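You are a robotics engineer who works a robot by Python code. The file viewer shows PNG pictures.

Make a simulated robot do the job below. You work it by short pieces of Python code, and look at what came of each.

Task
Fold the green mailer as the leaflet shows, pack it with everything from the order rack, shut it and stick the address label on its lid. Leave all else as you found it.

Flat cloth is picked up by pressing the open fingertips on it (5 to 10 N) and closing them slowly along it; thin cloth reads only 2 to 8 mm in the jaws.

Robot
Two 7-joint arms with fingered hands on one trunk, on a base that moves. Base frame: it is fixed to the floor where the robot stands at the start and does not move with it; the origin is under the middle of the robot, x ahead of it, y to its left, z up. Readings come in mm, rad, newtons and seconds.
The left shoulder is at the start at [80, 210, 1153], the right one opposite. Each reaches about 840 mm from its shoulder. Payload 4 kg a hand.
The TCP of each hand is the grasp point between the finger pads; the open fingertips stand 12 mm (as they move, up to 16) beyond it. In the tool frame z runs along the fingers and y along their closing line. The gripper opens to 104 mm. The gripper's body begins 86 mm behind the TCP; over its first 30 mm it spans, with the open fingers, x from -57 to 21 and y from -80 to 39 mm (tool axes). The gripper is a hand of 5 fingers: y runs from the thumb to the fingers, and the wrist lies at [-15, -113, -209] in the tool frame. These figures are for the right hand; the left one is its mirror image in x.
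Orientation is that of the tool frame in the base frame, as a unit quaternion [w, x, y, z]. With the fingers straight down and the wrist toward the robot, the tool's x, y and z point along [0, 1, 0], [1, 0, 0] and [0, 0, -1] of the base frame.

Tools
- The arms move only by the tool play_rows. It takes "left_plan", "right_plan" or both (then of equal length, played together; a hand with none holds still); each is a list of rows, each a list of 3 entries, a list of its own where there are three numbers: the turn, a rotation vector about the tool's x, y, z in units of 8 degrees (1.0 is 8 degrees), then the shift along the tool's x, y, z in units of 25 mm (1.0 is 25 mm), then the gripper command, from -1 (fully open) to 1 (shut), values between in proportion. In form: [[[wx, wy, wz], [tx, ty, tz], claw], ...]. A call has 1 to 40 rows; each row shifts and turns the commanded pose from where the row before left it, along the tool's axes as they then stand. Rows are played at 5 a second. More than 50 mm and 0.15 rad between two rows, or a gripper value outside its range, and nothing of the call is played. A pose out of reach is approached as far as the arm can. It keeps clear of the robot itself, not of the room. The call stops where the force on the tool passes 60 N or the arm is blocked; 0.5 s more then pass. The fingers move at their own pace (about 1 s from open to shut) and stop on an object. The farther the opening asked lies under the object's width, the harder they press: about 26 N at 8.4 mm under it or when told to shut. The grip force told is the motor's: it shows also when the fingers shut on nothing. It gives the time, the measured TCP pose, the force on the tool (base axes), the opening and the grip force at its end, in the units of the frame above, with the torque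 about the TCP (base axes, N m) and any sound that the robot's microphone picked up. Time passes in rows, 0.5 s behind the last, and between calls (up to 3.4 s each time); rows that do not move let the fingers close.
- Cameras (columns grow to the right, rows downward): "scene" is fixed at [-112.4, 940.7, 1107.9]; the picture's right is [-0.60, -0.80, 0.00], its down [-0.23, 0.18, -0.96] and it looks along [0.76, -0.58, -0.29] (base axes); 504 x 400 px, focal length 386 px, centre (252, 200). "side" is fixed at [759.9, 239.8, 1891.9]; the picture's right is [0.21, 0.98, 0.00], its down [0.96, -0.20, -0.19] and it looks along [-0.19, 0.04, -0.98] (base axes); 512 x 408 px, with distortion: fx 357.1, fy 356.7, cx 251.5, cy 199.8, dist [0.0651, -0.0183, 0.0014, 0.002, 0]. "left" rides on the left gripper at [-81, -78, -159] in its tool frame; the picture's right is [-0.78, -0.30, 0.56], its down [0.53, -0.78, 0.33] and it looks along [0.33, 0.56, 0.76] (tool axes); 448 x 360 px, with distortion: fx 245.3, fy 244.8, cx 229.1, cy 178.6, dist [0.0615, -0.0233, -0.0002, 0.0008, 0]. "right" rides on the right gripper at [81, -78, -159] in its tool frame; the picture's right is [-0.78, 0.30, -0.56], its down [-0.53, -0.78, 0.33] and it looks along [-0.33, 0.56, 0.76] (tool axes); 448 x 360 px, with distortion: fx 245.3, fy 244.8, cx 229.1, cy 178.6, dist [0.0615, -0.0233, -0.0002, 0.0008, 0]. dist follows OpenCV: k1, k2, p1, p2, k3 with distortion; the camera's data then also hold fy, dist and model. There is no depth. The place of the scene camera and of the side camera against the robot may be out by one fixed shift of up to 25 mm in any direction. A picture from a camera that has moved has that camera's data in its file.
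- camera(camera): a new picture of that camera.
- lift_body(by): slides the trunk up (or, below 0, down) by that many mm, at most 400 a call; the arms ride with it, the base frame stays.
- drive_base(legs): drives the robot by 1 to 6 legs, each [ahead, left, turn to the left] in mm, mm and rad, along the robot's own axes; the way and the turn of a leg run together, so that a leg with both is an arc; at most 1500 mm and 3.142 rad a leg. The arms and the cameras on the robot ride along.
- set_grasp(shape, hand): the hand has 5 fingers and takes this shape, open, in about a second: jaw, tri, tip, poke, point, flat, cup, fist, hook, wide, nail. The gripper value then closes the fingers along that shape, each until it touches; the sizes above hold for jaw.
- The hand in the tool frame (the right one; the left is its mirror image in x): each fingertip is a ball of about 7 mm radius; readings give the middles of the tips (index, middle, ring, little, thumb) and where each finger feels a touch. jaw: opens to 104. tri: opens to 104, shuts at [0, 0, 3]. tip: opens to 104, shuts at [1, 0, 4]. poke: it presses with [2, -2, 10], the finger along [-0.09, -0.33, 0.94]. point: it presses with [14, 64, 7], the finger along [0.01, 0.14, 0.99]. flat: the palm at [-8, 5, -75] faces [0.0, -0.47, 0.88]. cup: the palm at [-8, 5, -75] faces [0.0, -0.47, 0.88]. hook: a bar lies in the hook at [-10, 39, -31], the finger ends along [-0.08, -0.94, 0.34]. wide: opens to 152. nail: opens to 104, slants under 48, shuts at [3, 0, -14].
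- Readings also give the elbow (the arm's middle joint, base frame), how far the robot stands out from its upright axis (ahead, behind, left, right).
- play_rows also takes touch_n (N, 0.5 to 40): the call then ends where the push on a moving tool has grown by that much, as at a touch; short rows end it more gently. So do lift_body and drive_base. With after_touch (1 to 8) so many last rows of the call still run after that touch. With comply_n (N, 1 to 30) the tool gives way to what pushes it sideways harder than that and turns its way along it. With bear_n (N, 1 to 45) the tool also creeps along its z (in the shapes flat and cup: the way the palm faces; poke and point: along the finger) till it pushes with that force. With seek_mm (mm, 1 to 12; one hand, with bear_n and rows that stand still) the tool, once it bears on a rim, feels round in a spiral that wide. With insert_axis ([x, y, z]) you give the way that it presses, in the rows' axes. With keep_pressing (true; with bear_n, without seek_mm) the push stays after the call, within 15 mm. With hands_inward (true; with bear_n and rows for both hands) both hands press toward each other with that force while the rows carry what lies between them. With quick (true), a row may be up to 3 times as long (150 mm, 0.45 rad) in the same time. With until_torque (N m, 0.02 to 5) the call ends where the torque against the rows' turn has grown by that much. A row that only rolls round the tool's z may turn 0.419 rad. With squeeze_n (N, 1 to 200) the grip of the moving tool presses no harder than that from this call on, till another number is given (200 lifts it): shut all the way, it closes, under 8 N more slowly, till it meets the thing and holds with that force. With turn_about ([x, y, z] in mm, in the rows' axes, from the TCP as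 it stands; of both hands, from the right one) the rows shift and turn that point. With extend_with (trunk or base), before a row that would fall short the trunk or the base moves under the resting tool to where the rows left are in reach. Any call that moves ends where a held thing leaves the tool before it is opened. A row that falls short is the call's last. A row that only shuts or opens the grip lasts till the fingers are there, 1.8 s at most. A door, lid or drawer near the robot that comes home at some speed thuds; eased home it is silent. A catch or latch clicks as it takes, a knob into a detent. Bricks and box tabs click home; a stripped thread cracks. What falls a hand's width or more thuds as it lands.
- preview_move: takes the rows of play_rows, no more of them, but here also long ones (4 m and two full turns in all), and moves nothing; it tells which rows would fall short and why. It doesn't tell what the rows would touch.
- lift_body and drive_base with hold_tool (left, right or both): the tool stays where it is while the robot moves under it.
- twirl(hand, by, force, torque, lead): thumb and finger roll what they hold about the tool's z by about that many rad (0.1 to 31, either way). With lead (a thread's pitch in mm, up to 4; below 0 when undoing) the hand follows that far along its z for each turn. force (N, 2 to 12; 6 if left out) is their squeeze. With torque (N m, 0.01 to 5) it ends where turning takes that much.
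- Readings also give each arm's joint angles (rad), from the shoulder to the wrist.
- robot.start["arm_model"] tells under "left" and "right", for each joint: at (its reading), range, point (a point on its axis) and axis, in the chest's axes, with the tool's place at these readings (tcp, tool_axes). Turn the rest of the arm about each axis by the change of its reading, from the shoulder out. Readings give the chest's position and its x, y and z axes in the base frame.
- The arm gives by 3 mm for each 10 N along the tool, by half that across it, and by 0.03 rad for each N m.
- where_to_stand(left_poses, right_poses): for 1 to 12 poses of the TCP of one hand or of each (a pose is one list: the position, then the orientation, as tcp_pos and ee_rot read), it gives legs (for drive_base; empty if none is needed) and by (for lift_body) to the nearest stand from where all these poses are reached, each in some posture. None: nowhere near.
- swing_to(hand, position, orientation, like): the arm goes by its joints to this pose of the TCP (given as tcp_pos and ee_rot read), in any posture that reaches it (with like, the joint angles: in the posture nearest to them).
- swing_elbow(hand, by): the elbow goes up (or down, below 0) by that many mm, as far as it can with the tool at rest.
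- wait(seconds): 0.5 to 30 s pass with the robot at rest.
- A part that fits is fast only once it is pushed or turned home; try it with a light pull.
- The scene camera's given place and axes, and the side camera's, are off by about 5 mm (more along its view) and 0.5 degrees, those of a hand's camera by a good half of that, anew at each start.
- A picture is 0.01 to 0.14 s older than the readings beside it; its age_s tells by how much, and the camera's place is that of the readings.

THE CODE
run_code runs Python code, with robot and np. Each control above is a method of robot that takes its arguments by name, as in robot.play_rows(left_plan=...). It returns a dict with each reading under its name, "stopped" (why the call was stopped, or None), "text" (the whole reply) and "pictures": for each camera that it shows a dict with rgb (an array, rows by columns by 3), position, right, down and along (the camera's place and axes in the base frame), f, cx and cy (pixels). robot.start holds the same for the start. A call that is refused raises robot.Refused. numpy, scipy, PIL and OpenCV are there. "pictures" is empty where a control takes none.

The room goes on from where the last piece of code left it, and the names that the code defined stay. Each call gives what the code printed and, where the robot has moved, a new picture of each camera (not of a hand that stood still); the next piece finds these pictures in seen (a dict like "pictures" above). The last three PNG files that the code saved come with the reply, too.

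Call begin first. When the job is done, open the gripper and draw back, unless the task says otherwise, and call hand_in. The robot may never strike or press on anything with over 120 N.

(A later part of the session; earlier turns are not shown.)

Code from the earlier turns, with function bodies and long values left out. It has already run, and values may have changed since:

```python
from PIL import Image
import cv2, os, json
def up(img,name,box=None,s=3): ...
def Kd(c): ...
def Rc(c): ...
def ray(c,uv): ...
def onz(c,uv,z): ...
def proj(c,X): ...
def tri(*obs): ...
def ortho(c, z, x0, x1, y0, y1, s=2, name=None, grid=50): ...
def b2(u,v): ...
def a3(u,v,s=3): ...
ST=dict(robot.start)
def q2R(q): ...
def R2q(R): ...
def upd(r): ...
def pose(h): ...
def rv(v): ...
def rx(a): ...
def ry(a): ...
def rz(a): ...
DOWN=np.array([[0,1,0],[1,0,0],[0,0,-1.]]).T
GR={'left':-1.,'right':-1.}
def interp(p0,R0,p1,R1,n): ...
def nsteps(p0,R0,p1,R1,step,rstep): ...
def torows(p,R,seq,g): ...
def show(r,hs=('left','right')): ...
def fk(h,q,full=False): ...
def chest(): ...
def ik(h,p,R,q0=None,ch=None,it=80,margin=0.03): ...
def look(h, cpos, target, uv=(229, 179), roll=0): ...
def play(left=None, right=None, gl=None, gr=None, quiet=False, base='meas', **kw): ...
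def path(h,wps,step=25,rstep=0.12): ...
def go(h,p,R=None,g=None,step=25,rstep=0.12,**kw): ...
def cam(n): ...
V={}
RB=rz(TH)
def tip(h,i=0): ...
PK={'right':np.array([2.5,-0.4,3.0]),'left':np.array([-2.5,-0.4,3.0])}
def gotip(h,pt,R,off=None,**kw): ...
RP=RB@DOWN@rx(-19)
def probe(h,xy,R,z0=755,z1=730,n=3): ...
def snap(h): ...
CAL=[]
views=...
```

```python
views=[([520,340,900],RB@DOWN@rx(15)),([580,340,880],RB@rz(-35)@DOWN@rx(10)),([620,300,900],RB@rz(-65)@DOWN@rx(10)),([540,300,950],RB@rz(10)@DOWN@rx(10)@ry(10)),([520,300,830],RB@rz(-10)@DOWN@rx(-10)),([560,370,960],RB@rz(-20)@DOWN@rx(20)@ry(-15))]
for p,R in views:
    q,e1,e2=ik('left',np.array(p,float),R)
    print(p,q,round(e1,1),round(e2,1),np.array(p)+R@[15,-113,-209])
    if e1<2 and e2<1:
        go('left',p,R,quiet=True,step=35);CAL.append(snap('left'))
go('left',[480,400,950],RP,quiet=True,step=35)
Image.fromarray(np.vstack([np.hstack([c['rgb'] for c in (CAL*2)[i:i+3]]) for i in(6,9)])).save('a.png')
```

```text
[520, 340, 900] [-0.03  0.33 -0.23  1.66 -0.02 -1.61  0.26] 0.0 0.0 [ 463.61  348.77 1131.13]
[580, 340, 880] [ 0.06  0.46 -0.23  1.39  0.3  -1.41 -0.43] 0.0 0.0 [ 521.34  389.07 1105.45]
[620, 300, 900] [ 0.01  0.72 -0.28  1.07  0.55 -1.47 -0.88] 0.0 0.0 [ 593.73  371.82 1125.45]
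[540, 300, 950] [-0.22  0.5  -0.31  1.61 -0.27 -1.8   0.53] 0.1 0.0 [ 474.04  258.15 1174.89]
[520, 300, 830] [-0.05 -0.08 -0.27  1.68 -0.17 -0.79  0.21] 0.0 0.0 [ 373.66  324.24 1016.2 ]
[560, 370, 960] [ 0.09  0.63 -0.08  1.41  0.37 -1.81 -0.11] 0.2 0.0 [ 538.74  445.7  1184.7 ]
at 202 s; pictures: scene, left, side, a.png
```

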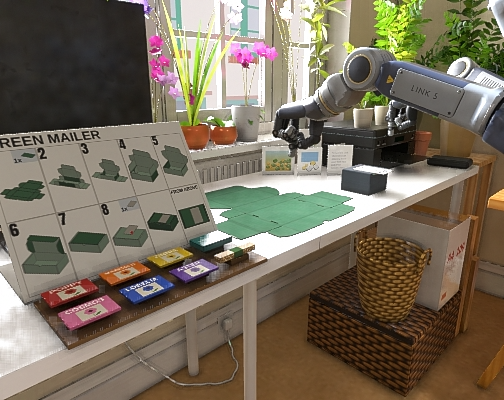

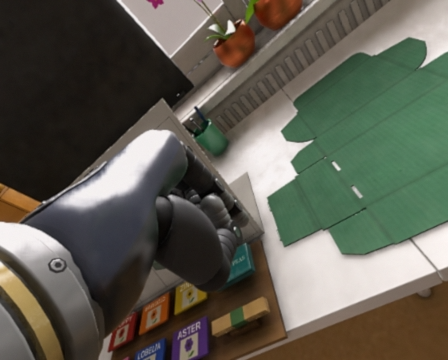

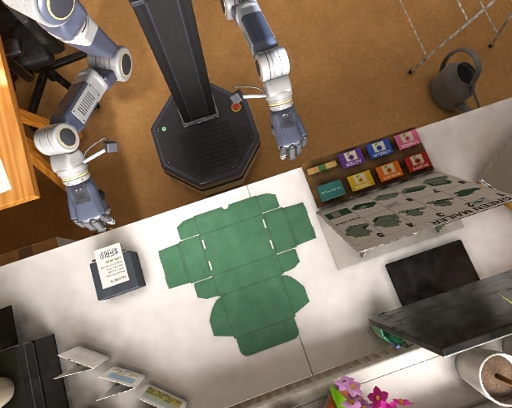

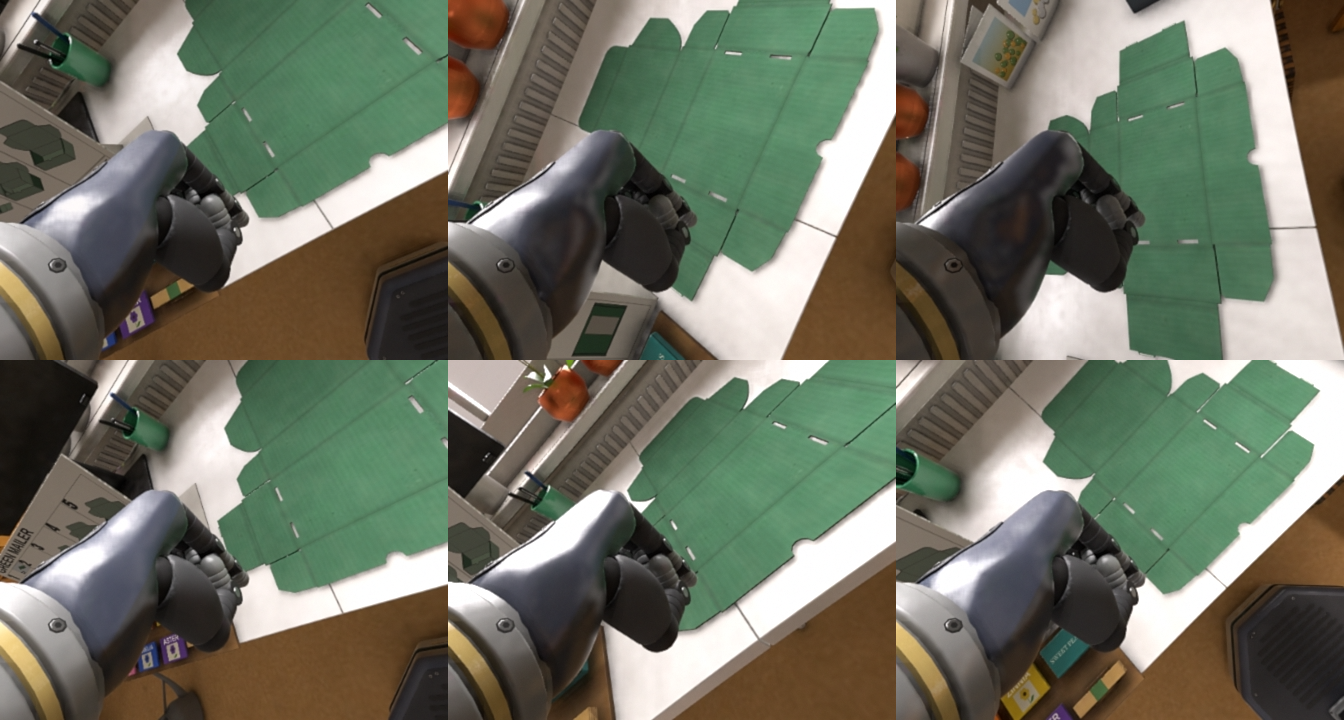

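```python
from scipy.optimize import least_squares
def gmask(c):
    a=c['rgb'].astype(np.float32); return (a[...,1]-0.5*(a[...,0]+a[...,2]))/(a.sum(2)/3+20)
ims=[ortho(c,738,480,1020,-60,500,2.5,grid=0) for c in CAL]
ms=[]
stack=[]
for c in CAL:
    m=np.full(c['rgb'].shape,255,np.uint8)
    poly=np.array([[0,360],[0,215],[110,150],[145,122],[190,130],[255,210],[238,295],[160,290],[110,360]])
    if c['h']=='right': poly=np.c_[458-poly[:,0],poly[:,1]]; poly[0,0]=448;poly[1,0]=448
    cv2.fillPoly(m,[poly.astype(np.int32)],(0,0,0)); c['mask']=m[...,0]>0
    mm=ortho({**c,'rgb':m},738,480,1020,-60,500,2.5,grid=0)[...,0]>250
    stack.append(mm)
A=np.array(ims,float);M=np.array(stack)
avg=(A*M[...,None]).sum(0)/np.maximum(M.sum(0),1)[...,None]
Image.fromarray(avg.astype(np.uint8)).save('a.png')
```

```text
at 202 s; pictures: a.png
```

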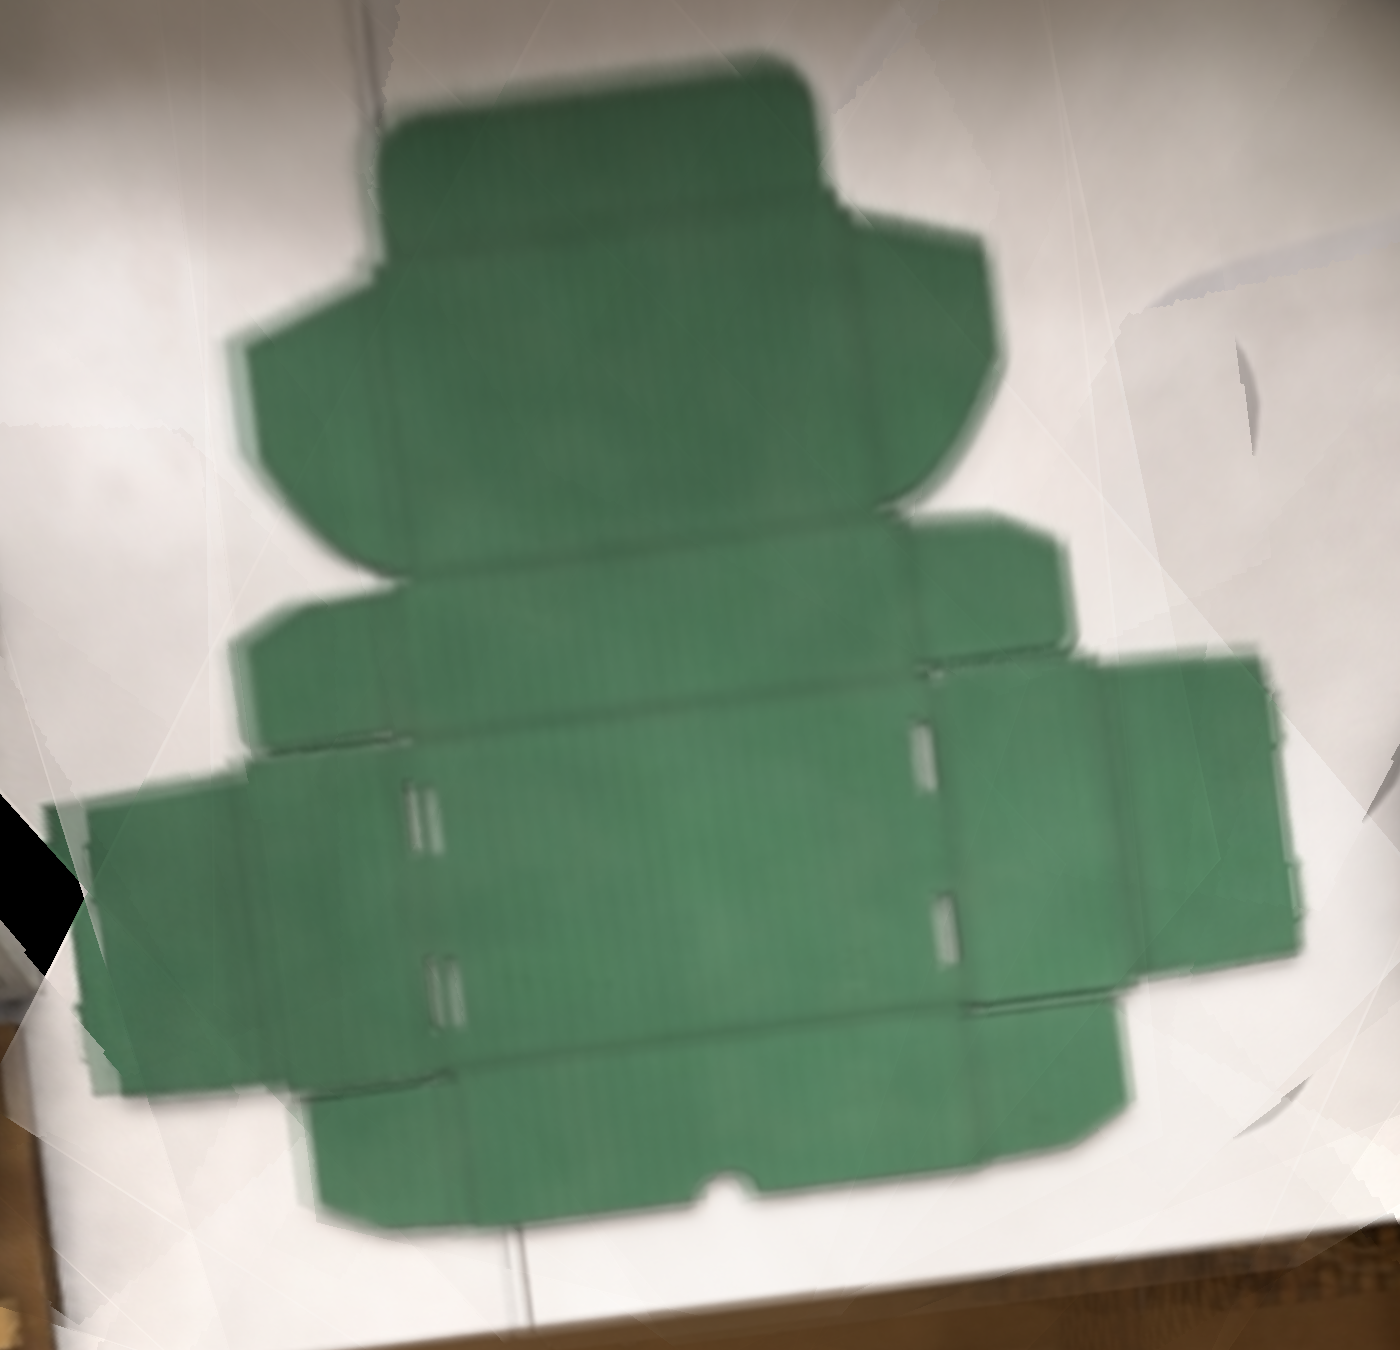

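```python
FE={'slotLB':(425,818),'slotLF':(448,992),'slotRB':(924,758),'slotRF':(946,930),'notch':(728,1185),'inRF':(1302,950),'inRB':(1262,652),'inLF':(118,1102),'inLB':(85,808),
'earRF':(1132,1100),'earLF':(318,1205),'earRB':(1062,540),'earLB':(238,642),'dustR':(985,240),'dustL':(242,347),'tuckR':(795,65),'tuckL':(392,125),'gapR':(885,512),'gapL':(400,582),'lidR':(838,205),'lidL':(380,275),'stepRB':(1085,652),'stepRF':(1125,990),'stepLF':(300,1095),'stepLB':(250,760),'seam':(515,1228)}
def o2w(u,v): return np.array([1020-v/2.5,500-u/2.5,738.])
G=[cv2.GaussianBlur(a.astype(np.float32)[...,0],(0,0),1.5) for a in ims]
obs=[]
for k,(u,v) in FE.items():
    hs=42 if 'slot' in k else 34;w=26
    ok=[i for i in range(len(CAL)) if u-hs-w>=0 and v-hs-w>=0 and u+hs+w<1400 and M[i][v-hs-8:v+hs+8,u-hs-8:u+hs+8].all()]
    if len(ok)<2: continue
    # reference = the view that looks most steeply
    i0=min(ok,key=lambda i:np.linalg.norm((CAL[i]['position']-o2w(u,v))[:2])/(CAL[i]['position'][2]-738))
    T=G[i0][v-hs:v+hs,u-hs:u+hs]
    for i in ok:
        res=cv2.matchTemplate(G[i][v-hs-w:v+hs+w,u-hs-w:u+hs+w],T,cv2.TM_CCOEFF_NORMED)
        y,x=np.unravel_index(res.argmax(),res.shape)
        if res.max()<0.8 or not(0<y<2*w and 0<x<2*w): continue
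        dx=0.5*(res[y,x-1]-res[y,x+1])/(res[y,x-1]-2*res[y,x]+res[y,x+1]);dy=0.5*(res[y-1,x]-res[y+1,x])/(res[y-1,x]-2*res[y,x]+res[y+1,x])
        obs.append((k,i,proj(CAL[i],o2w(u+x+dx-w,v+y+dy-w))[0]))
names=sorted(set(o[0] for o in obs));print(len(obs),names)
def corr(c,x):
    # x: 3 shift in camera axes, 3 rotation
    Rm=Rc(c);R2=rv(x[3:6])@Rm
    return {**c,'position':np.array(c['position'])+Rm.T@x[:3],'right':R2[0],'down':R2[1],'along':R2[2]}
def resid(x):
    cs=[corr(c,x[:6] if c['h']=='left' else x[6:12]) for c in CAL]
    X=x[12:].reshape(-1,3);r=[]
    for k,i,uv in obs: r+=list(proj(cs[i],X[names.index(k)])[0]-uv)
    r+=list(x[:3]/3*.5)+list(x[6:9]/3*.5)+list(x[3:6]/0.006*.5)+list(x[9:12]/0.006*.5)
    return np.array(r)
x0=np.r_[np.zeros(12),np.concatenate([o2w(*FE[k]) for k in names])]
sol=least_squares(resid,x0,loss='soft_l1',f_scale=0.7,x_scale='jac')
print(np.sqrt(np.mean(resid(x0)**2)),np.sqrt(np.mean(resid(sol.x)**2)));print(sol.x[:3],np.degrees(sol.x[3:6]),sol.x[6:9],np.degrees(sol.x[9:12]))
for k,X in zip(names,sol.x[12:].reshape(-1,3)): print(k,X,sum(o[0]==k for o in obs))
```

```text
141 ['dustL', 'dustR', 'earLB', 'earLF', 'earRB', 'earRF', 'gapL', 'gapR', 'inRB', 'inRF', 'lidL', 'lidR', 'notch', 'seam', 'slotLB', 'slotLF', 'slotRB', 'slotRF', 'stepLB', 'stepLF', 'stepRB', 'stepRF', 'tuckL', 'tuckR']
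2.2060077570920718 0.5521101446074931
[-0.09  2.47 -0.44] [ 0.17  0.1  -0.23] [-1.73  1.78  5.96] [0.26 0.03 0.06]
dustL [880.8  406.18 735.48] 3
dustR [917.   104.67 735.79] 5
earLB [765.46 411.96 729.15] 2
earLF [536.78 376.1  735.61] 5
earRB [795.36  73.95 738.28] 5
earRF [577.75  46.35 735.09] 6
gapL [787.12 343.46 733.61] 7
gapR [810.99 143.77 734.37] 7
inRB [758.74  -6.01 736.42] 2
inRF [641.66 -21.71 735.7 ] 3
lidL [911.34 350.4  733.25] 6
lidR [932.8  162.46 733.6 ] 5
notch [543.64 204.96 733.67] 12
seam [529.68 297.93 733.58] 8
slotLB [693.16 333.3  732.92] 8
slotLF [622.13 323.79 731.9 ] 8
slotRB [713.15 128.97 735.47] 10
slotRF [645.66 120.61 734.81] 10
stepLB [715.94 403.37 732.98] 3
stepLF [584.13 384.74 735.21] 4
stepRB [752.36  64.84 737.45] 5
stepRF [625.72  47.76 735.21] 6
tuckL [972.04 344.46 733.63] 6
tuckR [986.5  178.67 734.51] 5
at 202 s; pictures: none, as the robot has not moved
```

```python
def resid2(x):
    X=x[12:].reshape(-1,3)
    return np.r_[resid(x),[(X[i,2]-(734.5 if k=='seam' else 736.3))/(0.5 if ('slot' in k or k=='seam' or 'gap' in k) else 3) for i,k in enumerate(names)]]
sol=least_squares(resid2,sol.x,loss='soft_l1',f_scale=1.0,x_scale='jac')
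print(np.sqrt(np.mean(resid(sol.x)**2)));print(sol.x[:3],np.degrees(sol.x[3:6]),sol.x[6:9],np.degrees(sol.x[9:12]))
FX=dict(zip(names,sol.x[12:].reshape(-1,3)))
for k in FX: print(k,FX[k])
CORR={'left':sol.x[:6],'right':sol.x[6:12],'side':np.zeros(6),'scene':np.zeros(6)}
def cc(c,n): return corr(c,CORR[n])
O=np.mean([FX[k] for k in FX if 'slot' in k],0)
d=FX['slotLB']+FX['slotLF']-FX['slotRB']-FX['slotRF'];TH=np.degrees(np.arctan2(-d[0],d[1]));print(O,TH)
def orthoB(c,z,u0,u1,v0,v1,s=2,O_=None,th=None,**kw):
    O_=O if O_ is None else O_; Rb=rz(TH if th is None else th); o=np.array([O_[0],O_[1],0])
    c2={**c,'position':Rb.T@(np.array(c['position'])-o),'right':Rb.T@c['right'],'down':Rb.T@c['down'],'along':Rb.T@c['along']}
    return ortho(c2,z,u0,u1,v0,v1,s,**kw)
A=[];Ms=[]
for c in CAL:
    c2=cc(c,c['h']);A.append(orthoB(c2,736.5,-180,340,-280,280,2.5,grid=0))
    m=np.repeat(c['mask'][...,None],3,2).astype(np.uint8)*255
    Ms.append(orthoB({**c2,'rgb':m},736.5,-180,340,-280,280,2.5,grid=0)[...,0]>250)
A=np.array(A,float);Ms=np.array(Ms)
avg=((A*Ms[...,None]).sum(0)/np.maximum(Ms.sum(0),1)[...,None]).astype(np.uint8)
Image.fromarray(avg).save('a.png')
```

```text
0.5814689018263698
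[-1.35  1.94 -1.04] [ 0.18  0.01 -0.26] [-0.1   1.03  4.96] [0.3  0.15 0.07]
dustL [881.14 406.09 736.23]
dustR [917.53 104.58 736.49]
earLB [761.51 408.77 735.93]
earLF [537.18 376.1  736.8 ]
earRB [796.78  73.24 737.87]
earRF [577.97  46.44 736.34]
gapL [786.31 342.75 736.22]
gapR [810.7  143.85 736.26]
inRB [759.12  -6.02 737.03]
inRF [641.85 -21.65 736.73]
lidL [910.43 349.97 735.1 ]
lidR [932.22 162.48 735.16]
notch [543.86 205.08 735.19]
seam [529.93 298.09 734.55]
slotLB [692.58 332.67 736.18]
slotLF [621.79 322.8  736.02]
slotRB [713.57 128.91 736.32]
slotRF [645.82 120.72 736.27]
stepLB [715.51 402.33 735.68]
stepLF [584.45 384.56 736.63]
stepRB [753.38  64.27 737.39]
stepRF [625.93  47.87 736.46]
tuckL [970.99 344.01 735.34]
tuckR [985.98 178.6  735.76]
[668.44 226.27 736.2 ] 6.331444007410042
at 202 s; pictures: a.png
```

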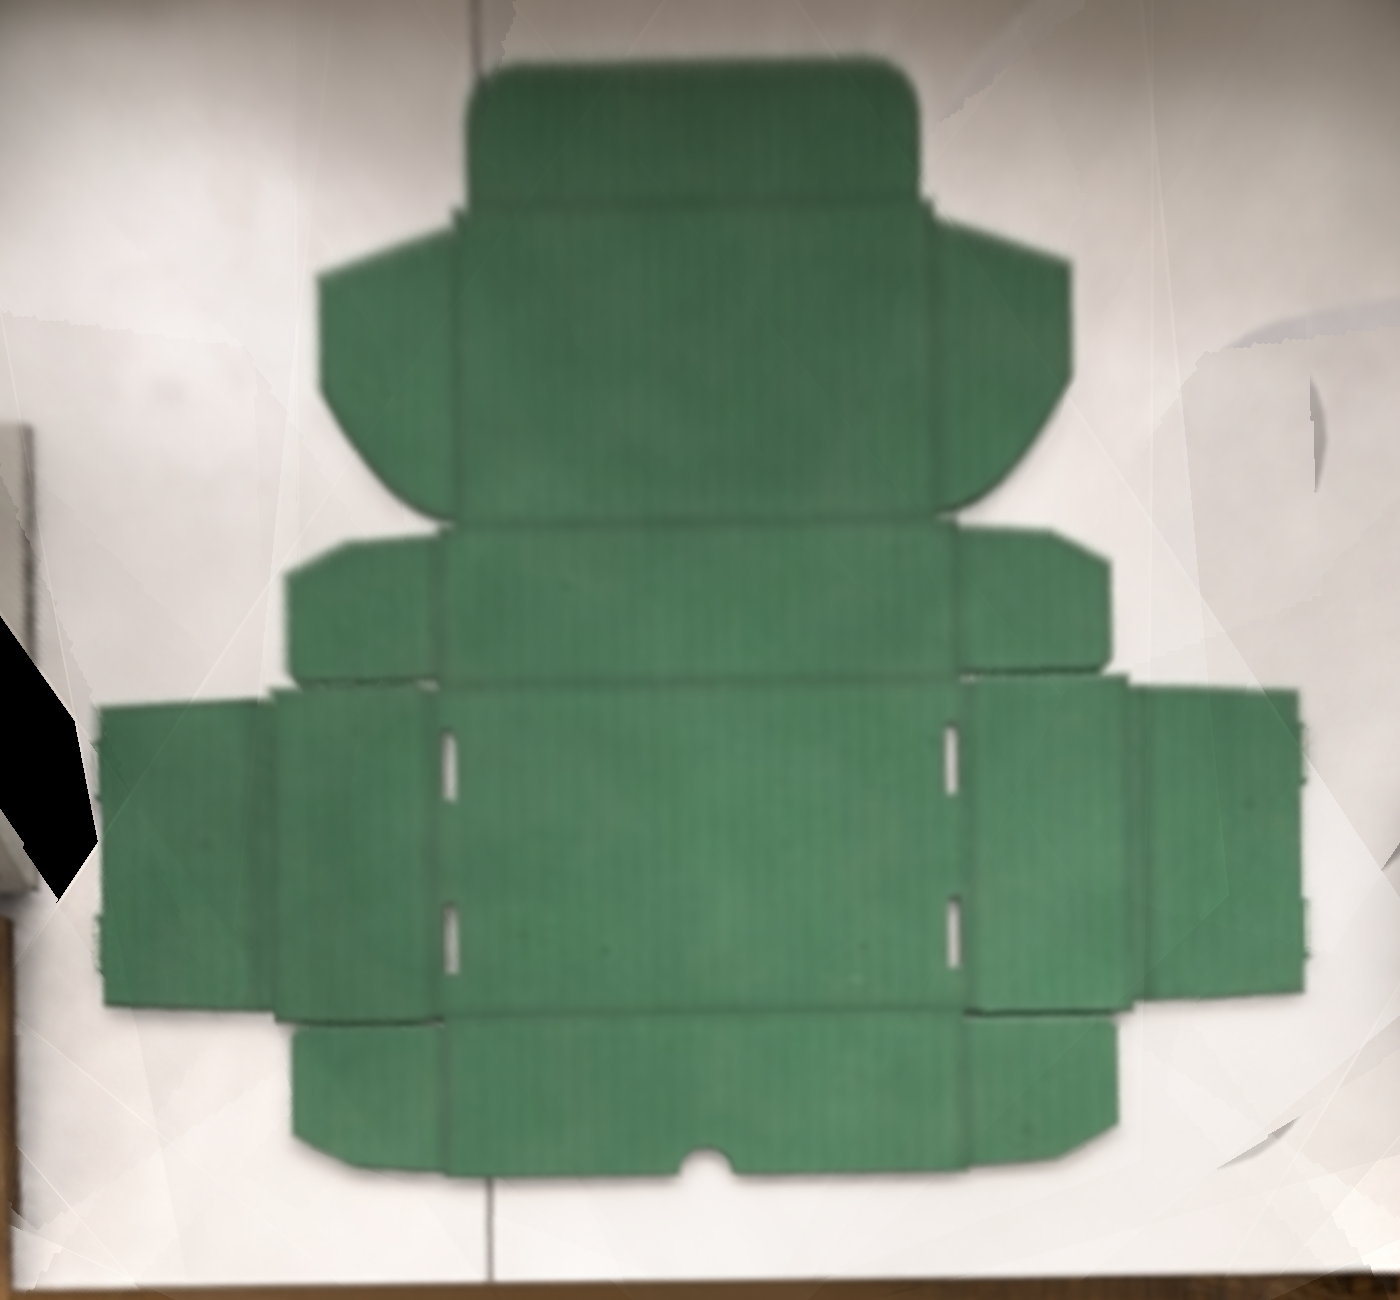

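```python
TH=7.0;O=np.array([668.9,225.8,734.4]);RB=rz(TH)
def W(u,v,w=0): return O+RB@np.array([u,v,w],float)
def Bc(X): return (np.array(X)-O)@RB
def planeview(c,org,ex,ey,a0,a1,b0,b1,s=4,grid=20):
    # picture of the plane org+a*ex+b*ey ; a to the right, b up
    Rb=np.array([ey,-np.array(ex),np.cross(ey,-np.array(ex))]).T
    c2={**c,'position':Rb.T@(np.array(c['position'])-org),'right':Rb.T@c['right'],'down':Rb.T@c['down'],'along':Rb.T@c['along']}
    im=ortho(c2,0,b0,b1,-a1,-a0,s,grid=0)
    if grid:
        ov=im.copy()
        for a in range(int(np.ceil(a0/grid))*grid,int(a1)+1,grid):
            q=int((a-a0)*s);cv2.line(ov,(q,0),(q,im.shape[0]),(255,255,0),1);cv2.putText(im,str(a),(q+2,12),0,0.4,(255,60,60),1)
        for b in range(int(np.ceil(b0/grid))*grid,int(b1)+1,grid):
            q=int((b1-b)*s);cv2.line(ov,(0,q),(im.shape[1],q),(255,255,0),1);cv2.putText(im,str(b),(2,q-2),0,0.4,(255,60,60),1)
        im=cv2.addWeighted(im,0.75,ov,0.25,0)
    return im
p0=np.array([560,60.1,949.7]);R0=np.array([[-0.11,0.98,0.17],[0.99,0.11,0.02],[0,0.17,-0.99]]);R0=rz(6.4)@DOWN@rx(-10)
ims=[planeview(cc(V[k],'left'),p0+R0@[5,0,0],-R0[:,1],-R0[:,2],-80,100,-20,150,3) for k in V if k.startswith('hand_')]
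Image.fromarray(np.vstack([np.hstack(ims[:3]),np.hstack(ims[3:])])).save('a.png')
# fixed cameras
S=cam('side');SC=cam('scene')
Image.fromarray(orthoB(S,736.5,-180,340,-280,280,2.5,grid=0)).save('b.png')
up(SC['rgb'],'c.png',(190,160,400,270),7)
```

```text
at 202 s; pictures: a.png, b.png, c.png
```

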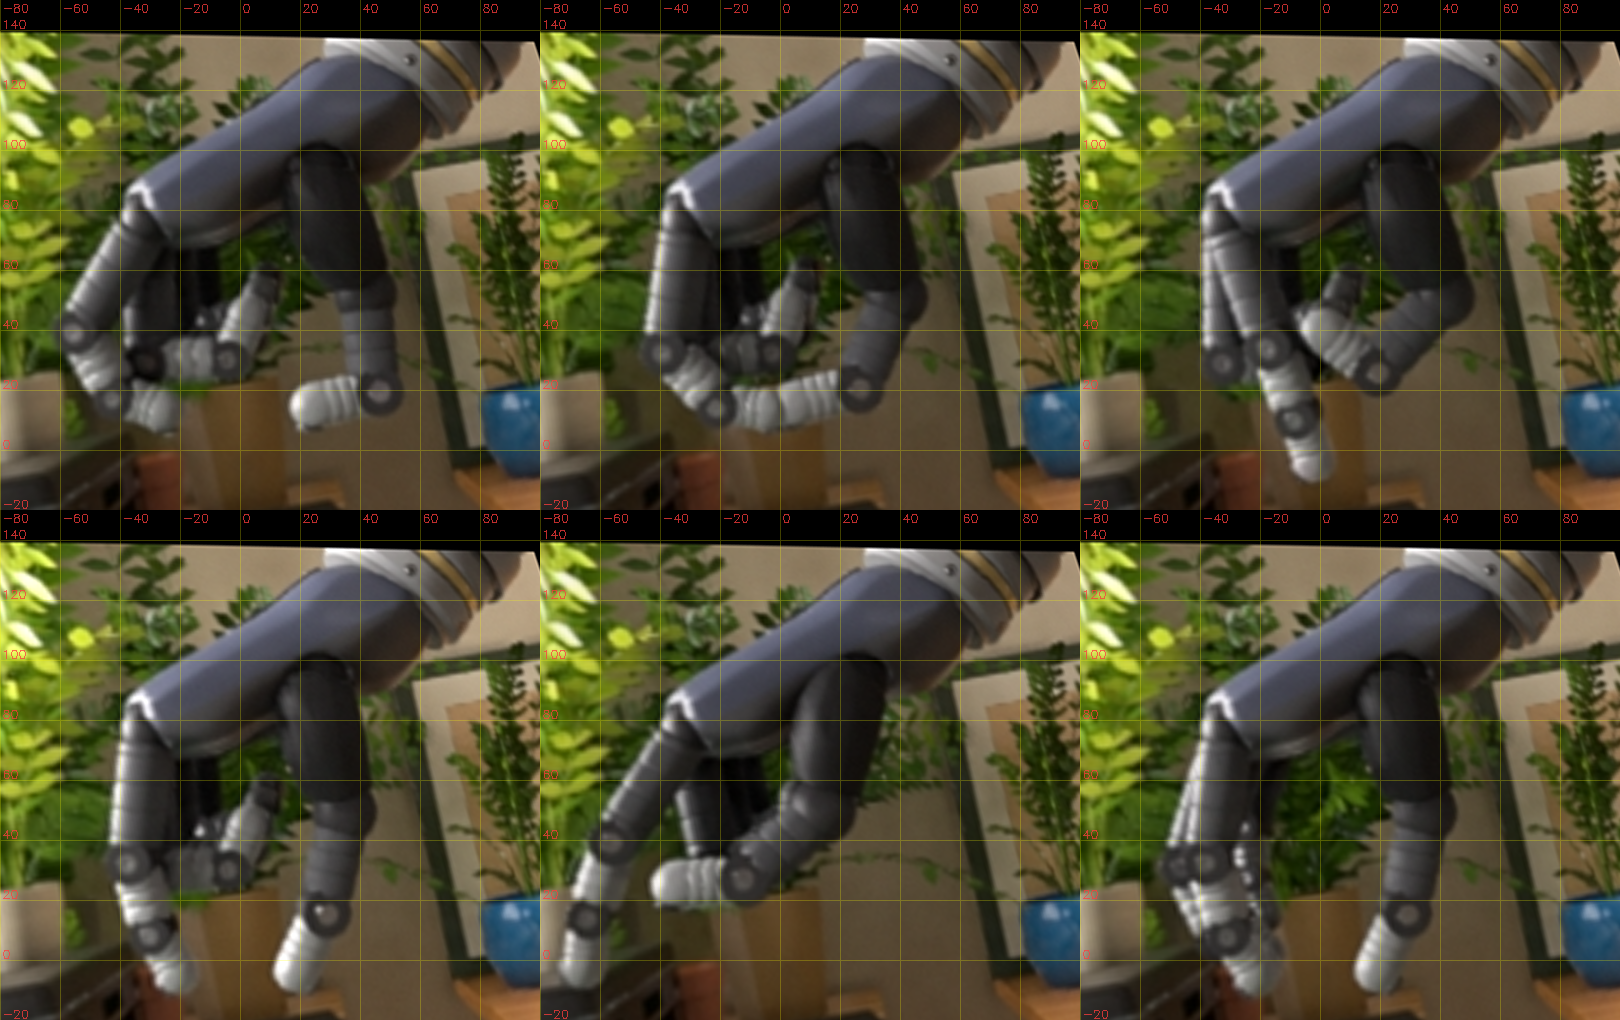

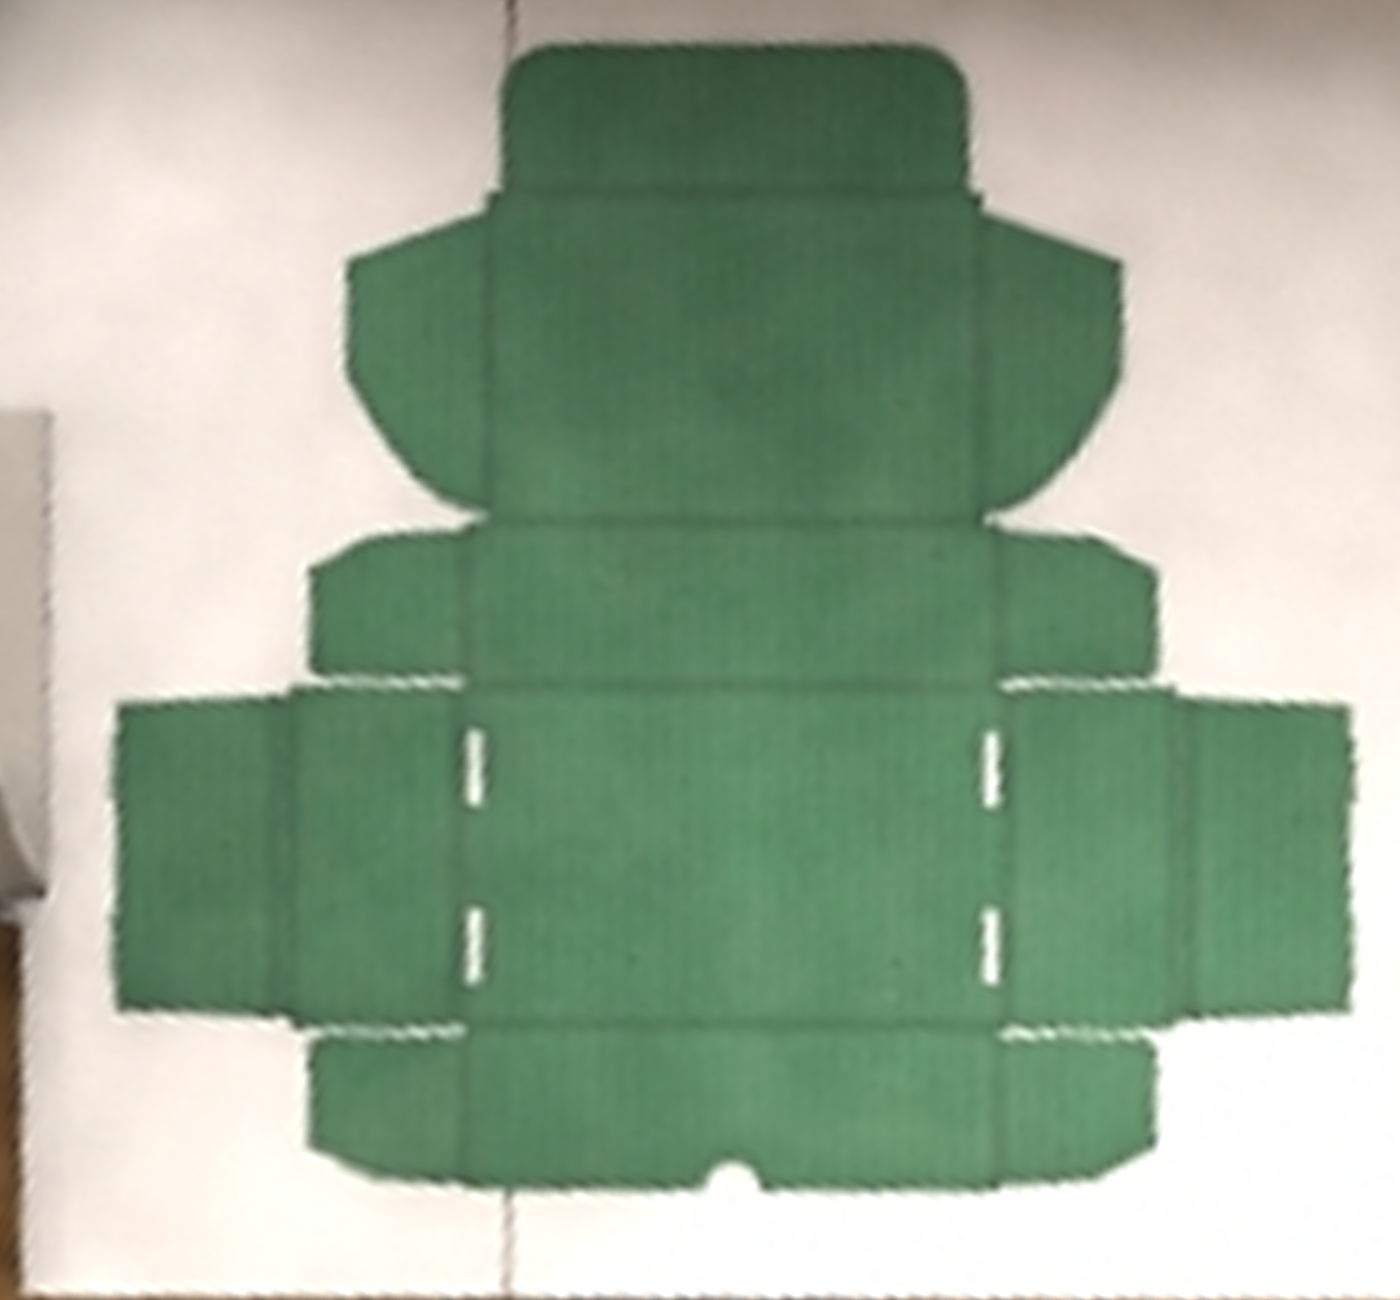

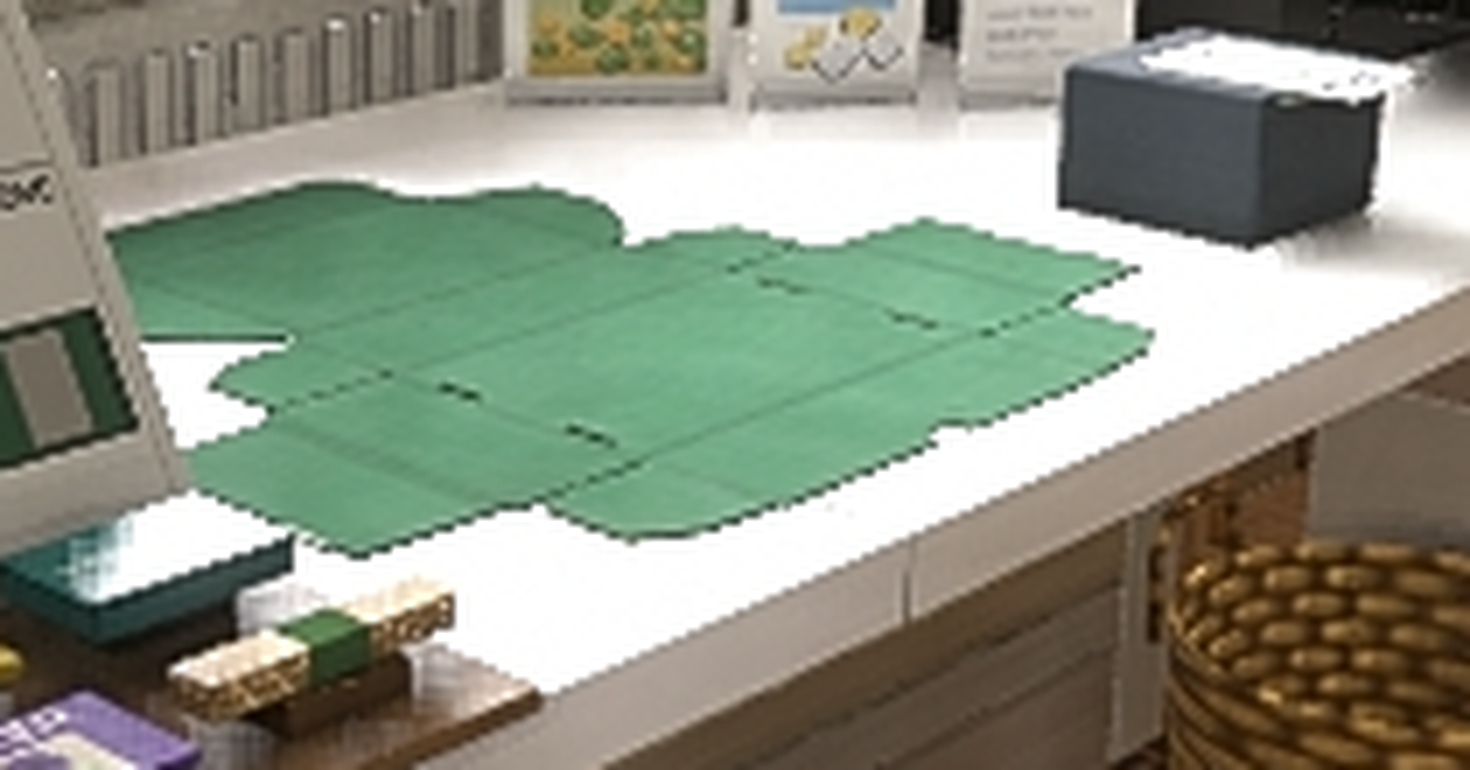

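```python
HU=65.3;HV=107.2;HE=103.6;WH=64.6;LD=128.;LV=95.2
UB=HU+64.4;UL=UB+LD
def mir(p): return [(u,-v) for u,v in p]
PAN={} # name:(parent, hinge point, outward dir, polygon)
PAN['floor']=(None,None,None,[(-HU,-HV),(-HU,HV),(HU,HV),(HU,-HV)])
PAN['front']=('floor',(-HU,0),(-1,0),[(-HU,-HE),(-HU-65,-HE),(-HU-65,-11),(-HU-57,-7),(-HU-55,0),(-HU-57,7),(-HU-65,11),(-HU-65,HE),(-HU,HE)])
PAN['back']=('floor',(HU,0),(1,0),[(HU,-HE),(UB,-HE),(UB,HE),(HU,HE)])
PAN['lid']=('back',(UB,0),(1,0),[(UB,-LV),(UL,-LV),(UL,LV),(UB,LV)])
PAN['tuck']=('lid',(UL,0),(1,0),[(UL,-90.3),(UL+40,-90.3),(UL+52,-85),(UL+57,-73),(UL+57,73),(UL+52,85),(UL+40,90.3),(UL,90.3)])
for s,n in((1,'L'),(-1,'R')):
    f=lambda p:[(u,s*v) for u,v in p]
    PAN['earF'+n]=('front',(0,s*HE),(0,s),f([(-68,HE),(-68,161),(-72,164.8),(-113,164.8),(-125.5,141),(-128,HE)]))
    PAN['earB'+n]=('back',(0,s*HE),(0,s),f([(68,HE),(68,161),(72,164.8),(113,164.8),(125,141),(127.5,HE)]))
    PAN['side'+n]=('floor',(0,s*HV),(0,s),f([(-66.5,HV),(-66.5,HV+64.4),(66.5,HV+64.4),(66.5,HV)]))
    PAN['roll'+n]=('side'+n,(0,s*(HV+64.4)),(0,s),f([(-62.5,HV+64.4),(-62.5,HV+71.2),(62.5,HV+71.2),(62.5,HV+64.4)]))
    PAN['in'+n]=('roll'+n,(0,s*(HV+71.2)),(0,s),f([(-62.5,HV+71.2),(-60,240.3),(60,240.3),(62.5,HV+71.2)]))
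    PAN['dust'+n]=('lid',(0,s*LV),(0,s),f([(UB+2,LV),(UB+5,LV+12),(UB+15,LV+26),(UB+35,LV+43),(UB+56,LV+55.2),(UB+102,LV+55.2),(UL-7,LV)]))
ANG={k:0. for k in PAN}
def ptf(n,A=None):
    A=ANG if A is None else A
    par,hp,d,_=PAN[n]
    if par is None: return np.eye(3),np.zeros(3)
    Rp,tp=ptf(par,A);h=np.array([hp[0],hp[1],1.]);ax=np.cross([d[0],d[1],0],[0,0,1.])
    Ri=rv(ax*np.radians(A[n]));return Rp@Ri,Rp@(h-Ri@h)+tp
def ppt(n,u,v,w=1.,A=None):
    R,t=ptf(n,A);return R@np.array([u,v,w],float)+t
def polyB(n,A=None):
    R,t=ptf(n,A);p=np.array(PAN[n][3],float);return np.c_[p,np.full(len(p),1.5)]@R.T+t
def overlay(c,A=None,s=3,box=None,pts=None,draw=True):
    im=c['rgb'];x0,y0=(box[:2] if box else (0,0))
    if box: im=im[box[1]:box[3],box[0]:box[2]]
    im=cv2.resize(im,None,fx=s,fy=s,interpolation=cv2.INTER_CUBIC);ov=im.copy()
    for n in (PAN if draw else []):
        Pw=polyB(n,A)@RB.T+O
        Q=np.concatenate([np.linspace(Pw[i],Pw[(i+1)%len(Pw)],8) for i in range(len(Pw))])
        Y=(Q-c['position'])@Rc(c).T;ok=(Y[:,2]>10)&(np.hypot(Y[:,0],Y[:,1])<1.3*Y[:,2])
        uv=((proj(c,Q)-[x0,y0]+0.5)*s-0.5)
        for i in range(len(Q)-1):
            if ok[i] and ok[i+1]: cv2.line(ov,tuple((uv[i]*8).astype(int).tolist()),tuple((uv[i+1]*8).astype(int).tolist()),(255,40,40),1,cv2.LINE_AA,3)
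    for p in (pts or []):
        uv=((proj(c,p)[0]-[x0,y0]+0.5)*s-0.5);cv2.circle(ov,(int(uv[0]),int(uv[1])),4,(255,255,0),1)
    return cv2.addWeighted(im,0.35,ov,0.65,0)
def fitcam(c,pairs,sig=(15,0.009)):
    f=lambda x:np.r_[np.concatenate([proj(corr(c,x),X)[0]-uv for X,uv in pairs]),x[:3]/sig[0]*.4,x[3:]/sig[1]*.4]
    s=least_squares(f,np.zeros(6),x_scale='jac');print(s.x[:3],np.degrees(s.x[3:]),f(s.x)[:-6]);return s.x
so=lambda col,row:proj(S,W(340-row/2.5,280-col/2.5,2.1))[0]
CORR['side']=fitcam(S,[(W(34,100.5,1),so(474,768)),(W(-34,100.5,1),so(474,946)),(W(34,-100.5,1),so(991,768)),(W(-34,-100.5,1),so(991,946)),(W(60,240.3,2),so(118,705)),(W(-60,240.3,2),so(117,1010)),(W(60,-240.3,2),so(1351,705)),(W(-60,-240.3,2),so(1351,1011)),(W(UB+102,150.4,2),so(347,262)),(W(UB+102,-150.4,2),so(1123,262)),(W(UL+57,0,2),so(735,44)),(W(-HU-55,0,2),so(733,1162))])
sc=lambda u,v:(190+(u+.5)/7-.5,160+(v+.5)/7-.5)
CORR['scene']=fitcam(SC,[(W(34,100.5,2),sc(460,391)),(W(-34,100.5,2),sc(591,436)),(W(34,-100.5,2),sc(781,286)),(W(-34,-100.5,2),sc(912,320)),(W(-60,240.3,1),sc(360,556)),(W(-60,-240.3,1),sc(1143,267)),(W(60,-240.3,2),sc(925,218)),(W(-113,-164.8,2),sc(1156,332)),(W(113,164.8,2),sc(208,386)),(W(UB+102,-150.4,2),sc(537,184))])
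Image.fromarray(overlay(cc(S,'side'),s=5,box=(140,180,340,370))).save('a.png')
Image.fromarray(overlay(cc(SC,'scene'),s=7,box=(190,160,400,270))).save('b.png')
Image.fromarray(np.hstack([overlay(cc(CAL[1],'right'),s=2),overlay(cc(CAL[7],'left'),s=2)])).save('c.png')
```

```text
[ 9.74  8.17 30.45] [-0.32 -0.12  0.08] [-0.22 -0.05 -0.06  0.36 -0.13 -0.17  0.03  0.24  0.3   0.3   0.05  0.   -0.01  0.24 -0.02 -0.09 -0.01  0.15  0.28 -0.01 -0.06 -0.52 -0.14 -0.39]
[-7.7  17.82 12.85] [ 0.02 -0.04 -0.09] [ 0.17  0.19 -0.34 -0.12  0.48  0.16 -0.28  0.1   0.24  0.34 -0.13  0.33 -0.04 -0.22 -0.11 -0.44 -0.29 -0.45  0.31  0.11]
at 202 s; pictures: a.png, b.png, c.png
```

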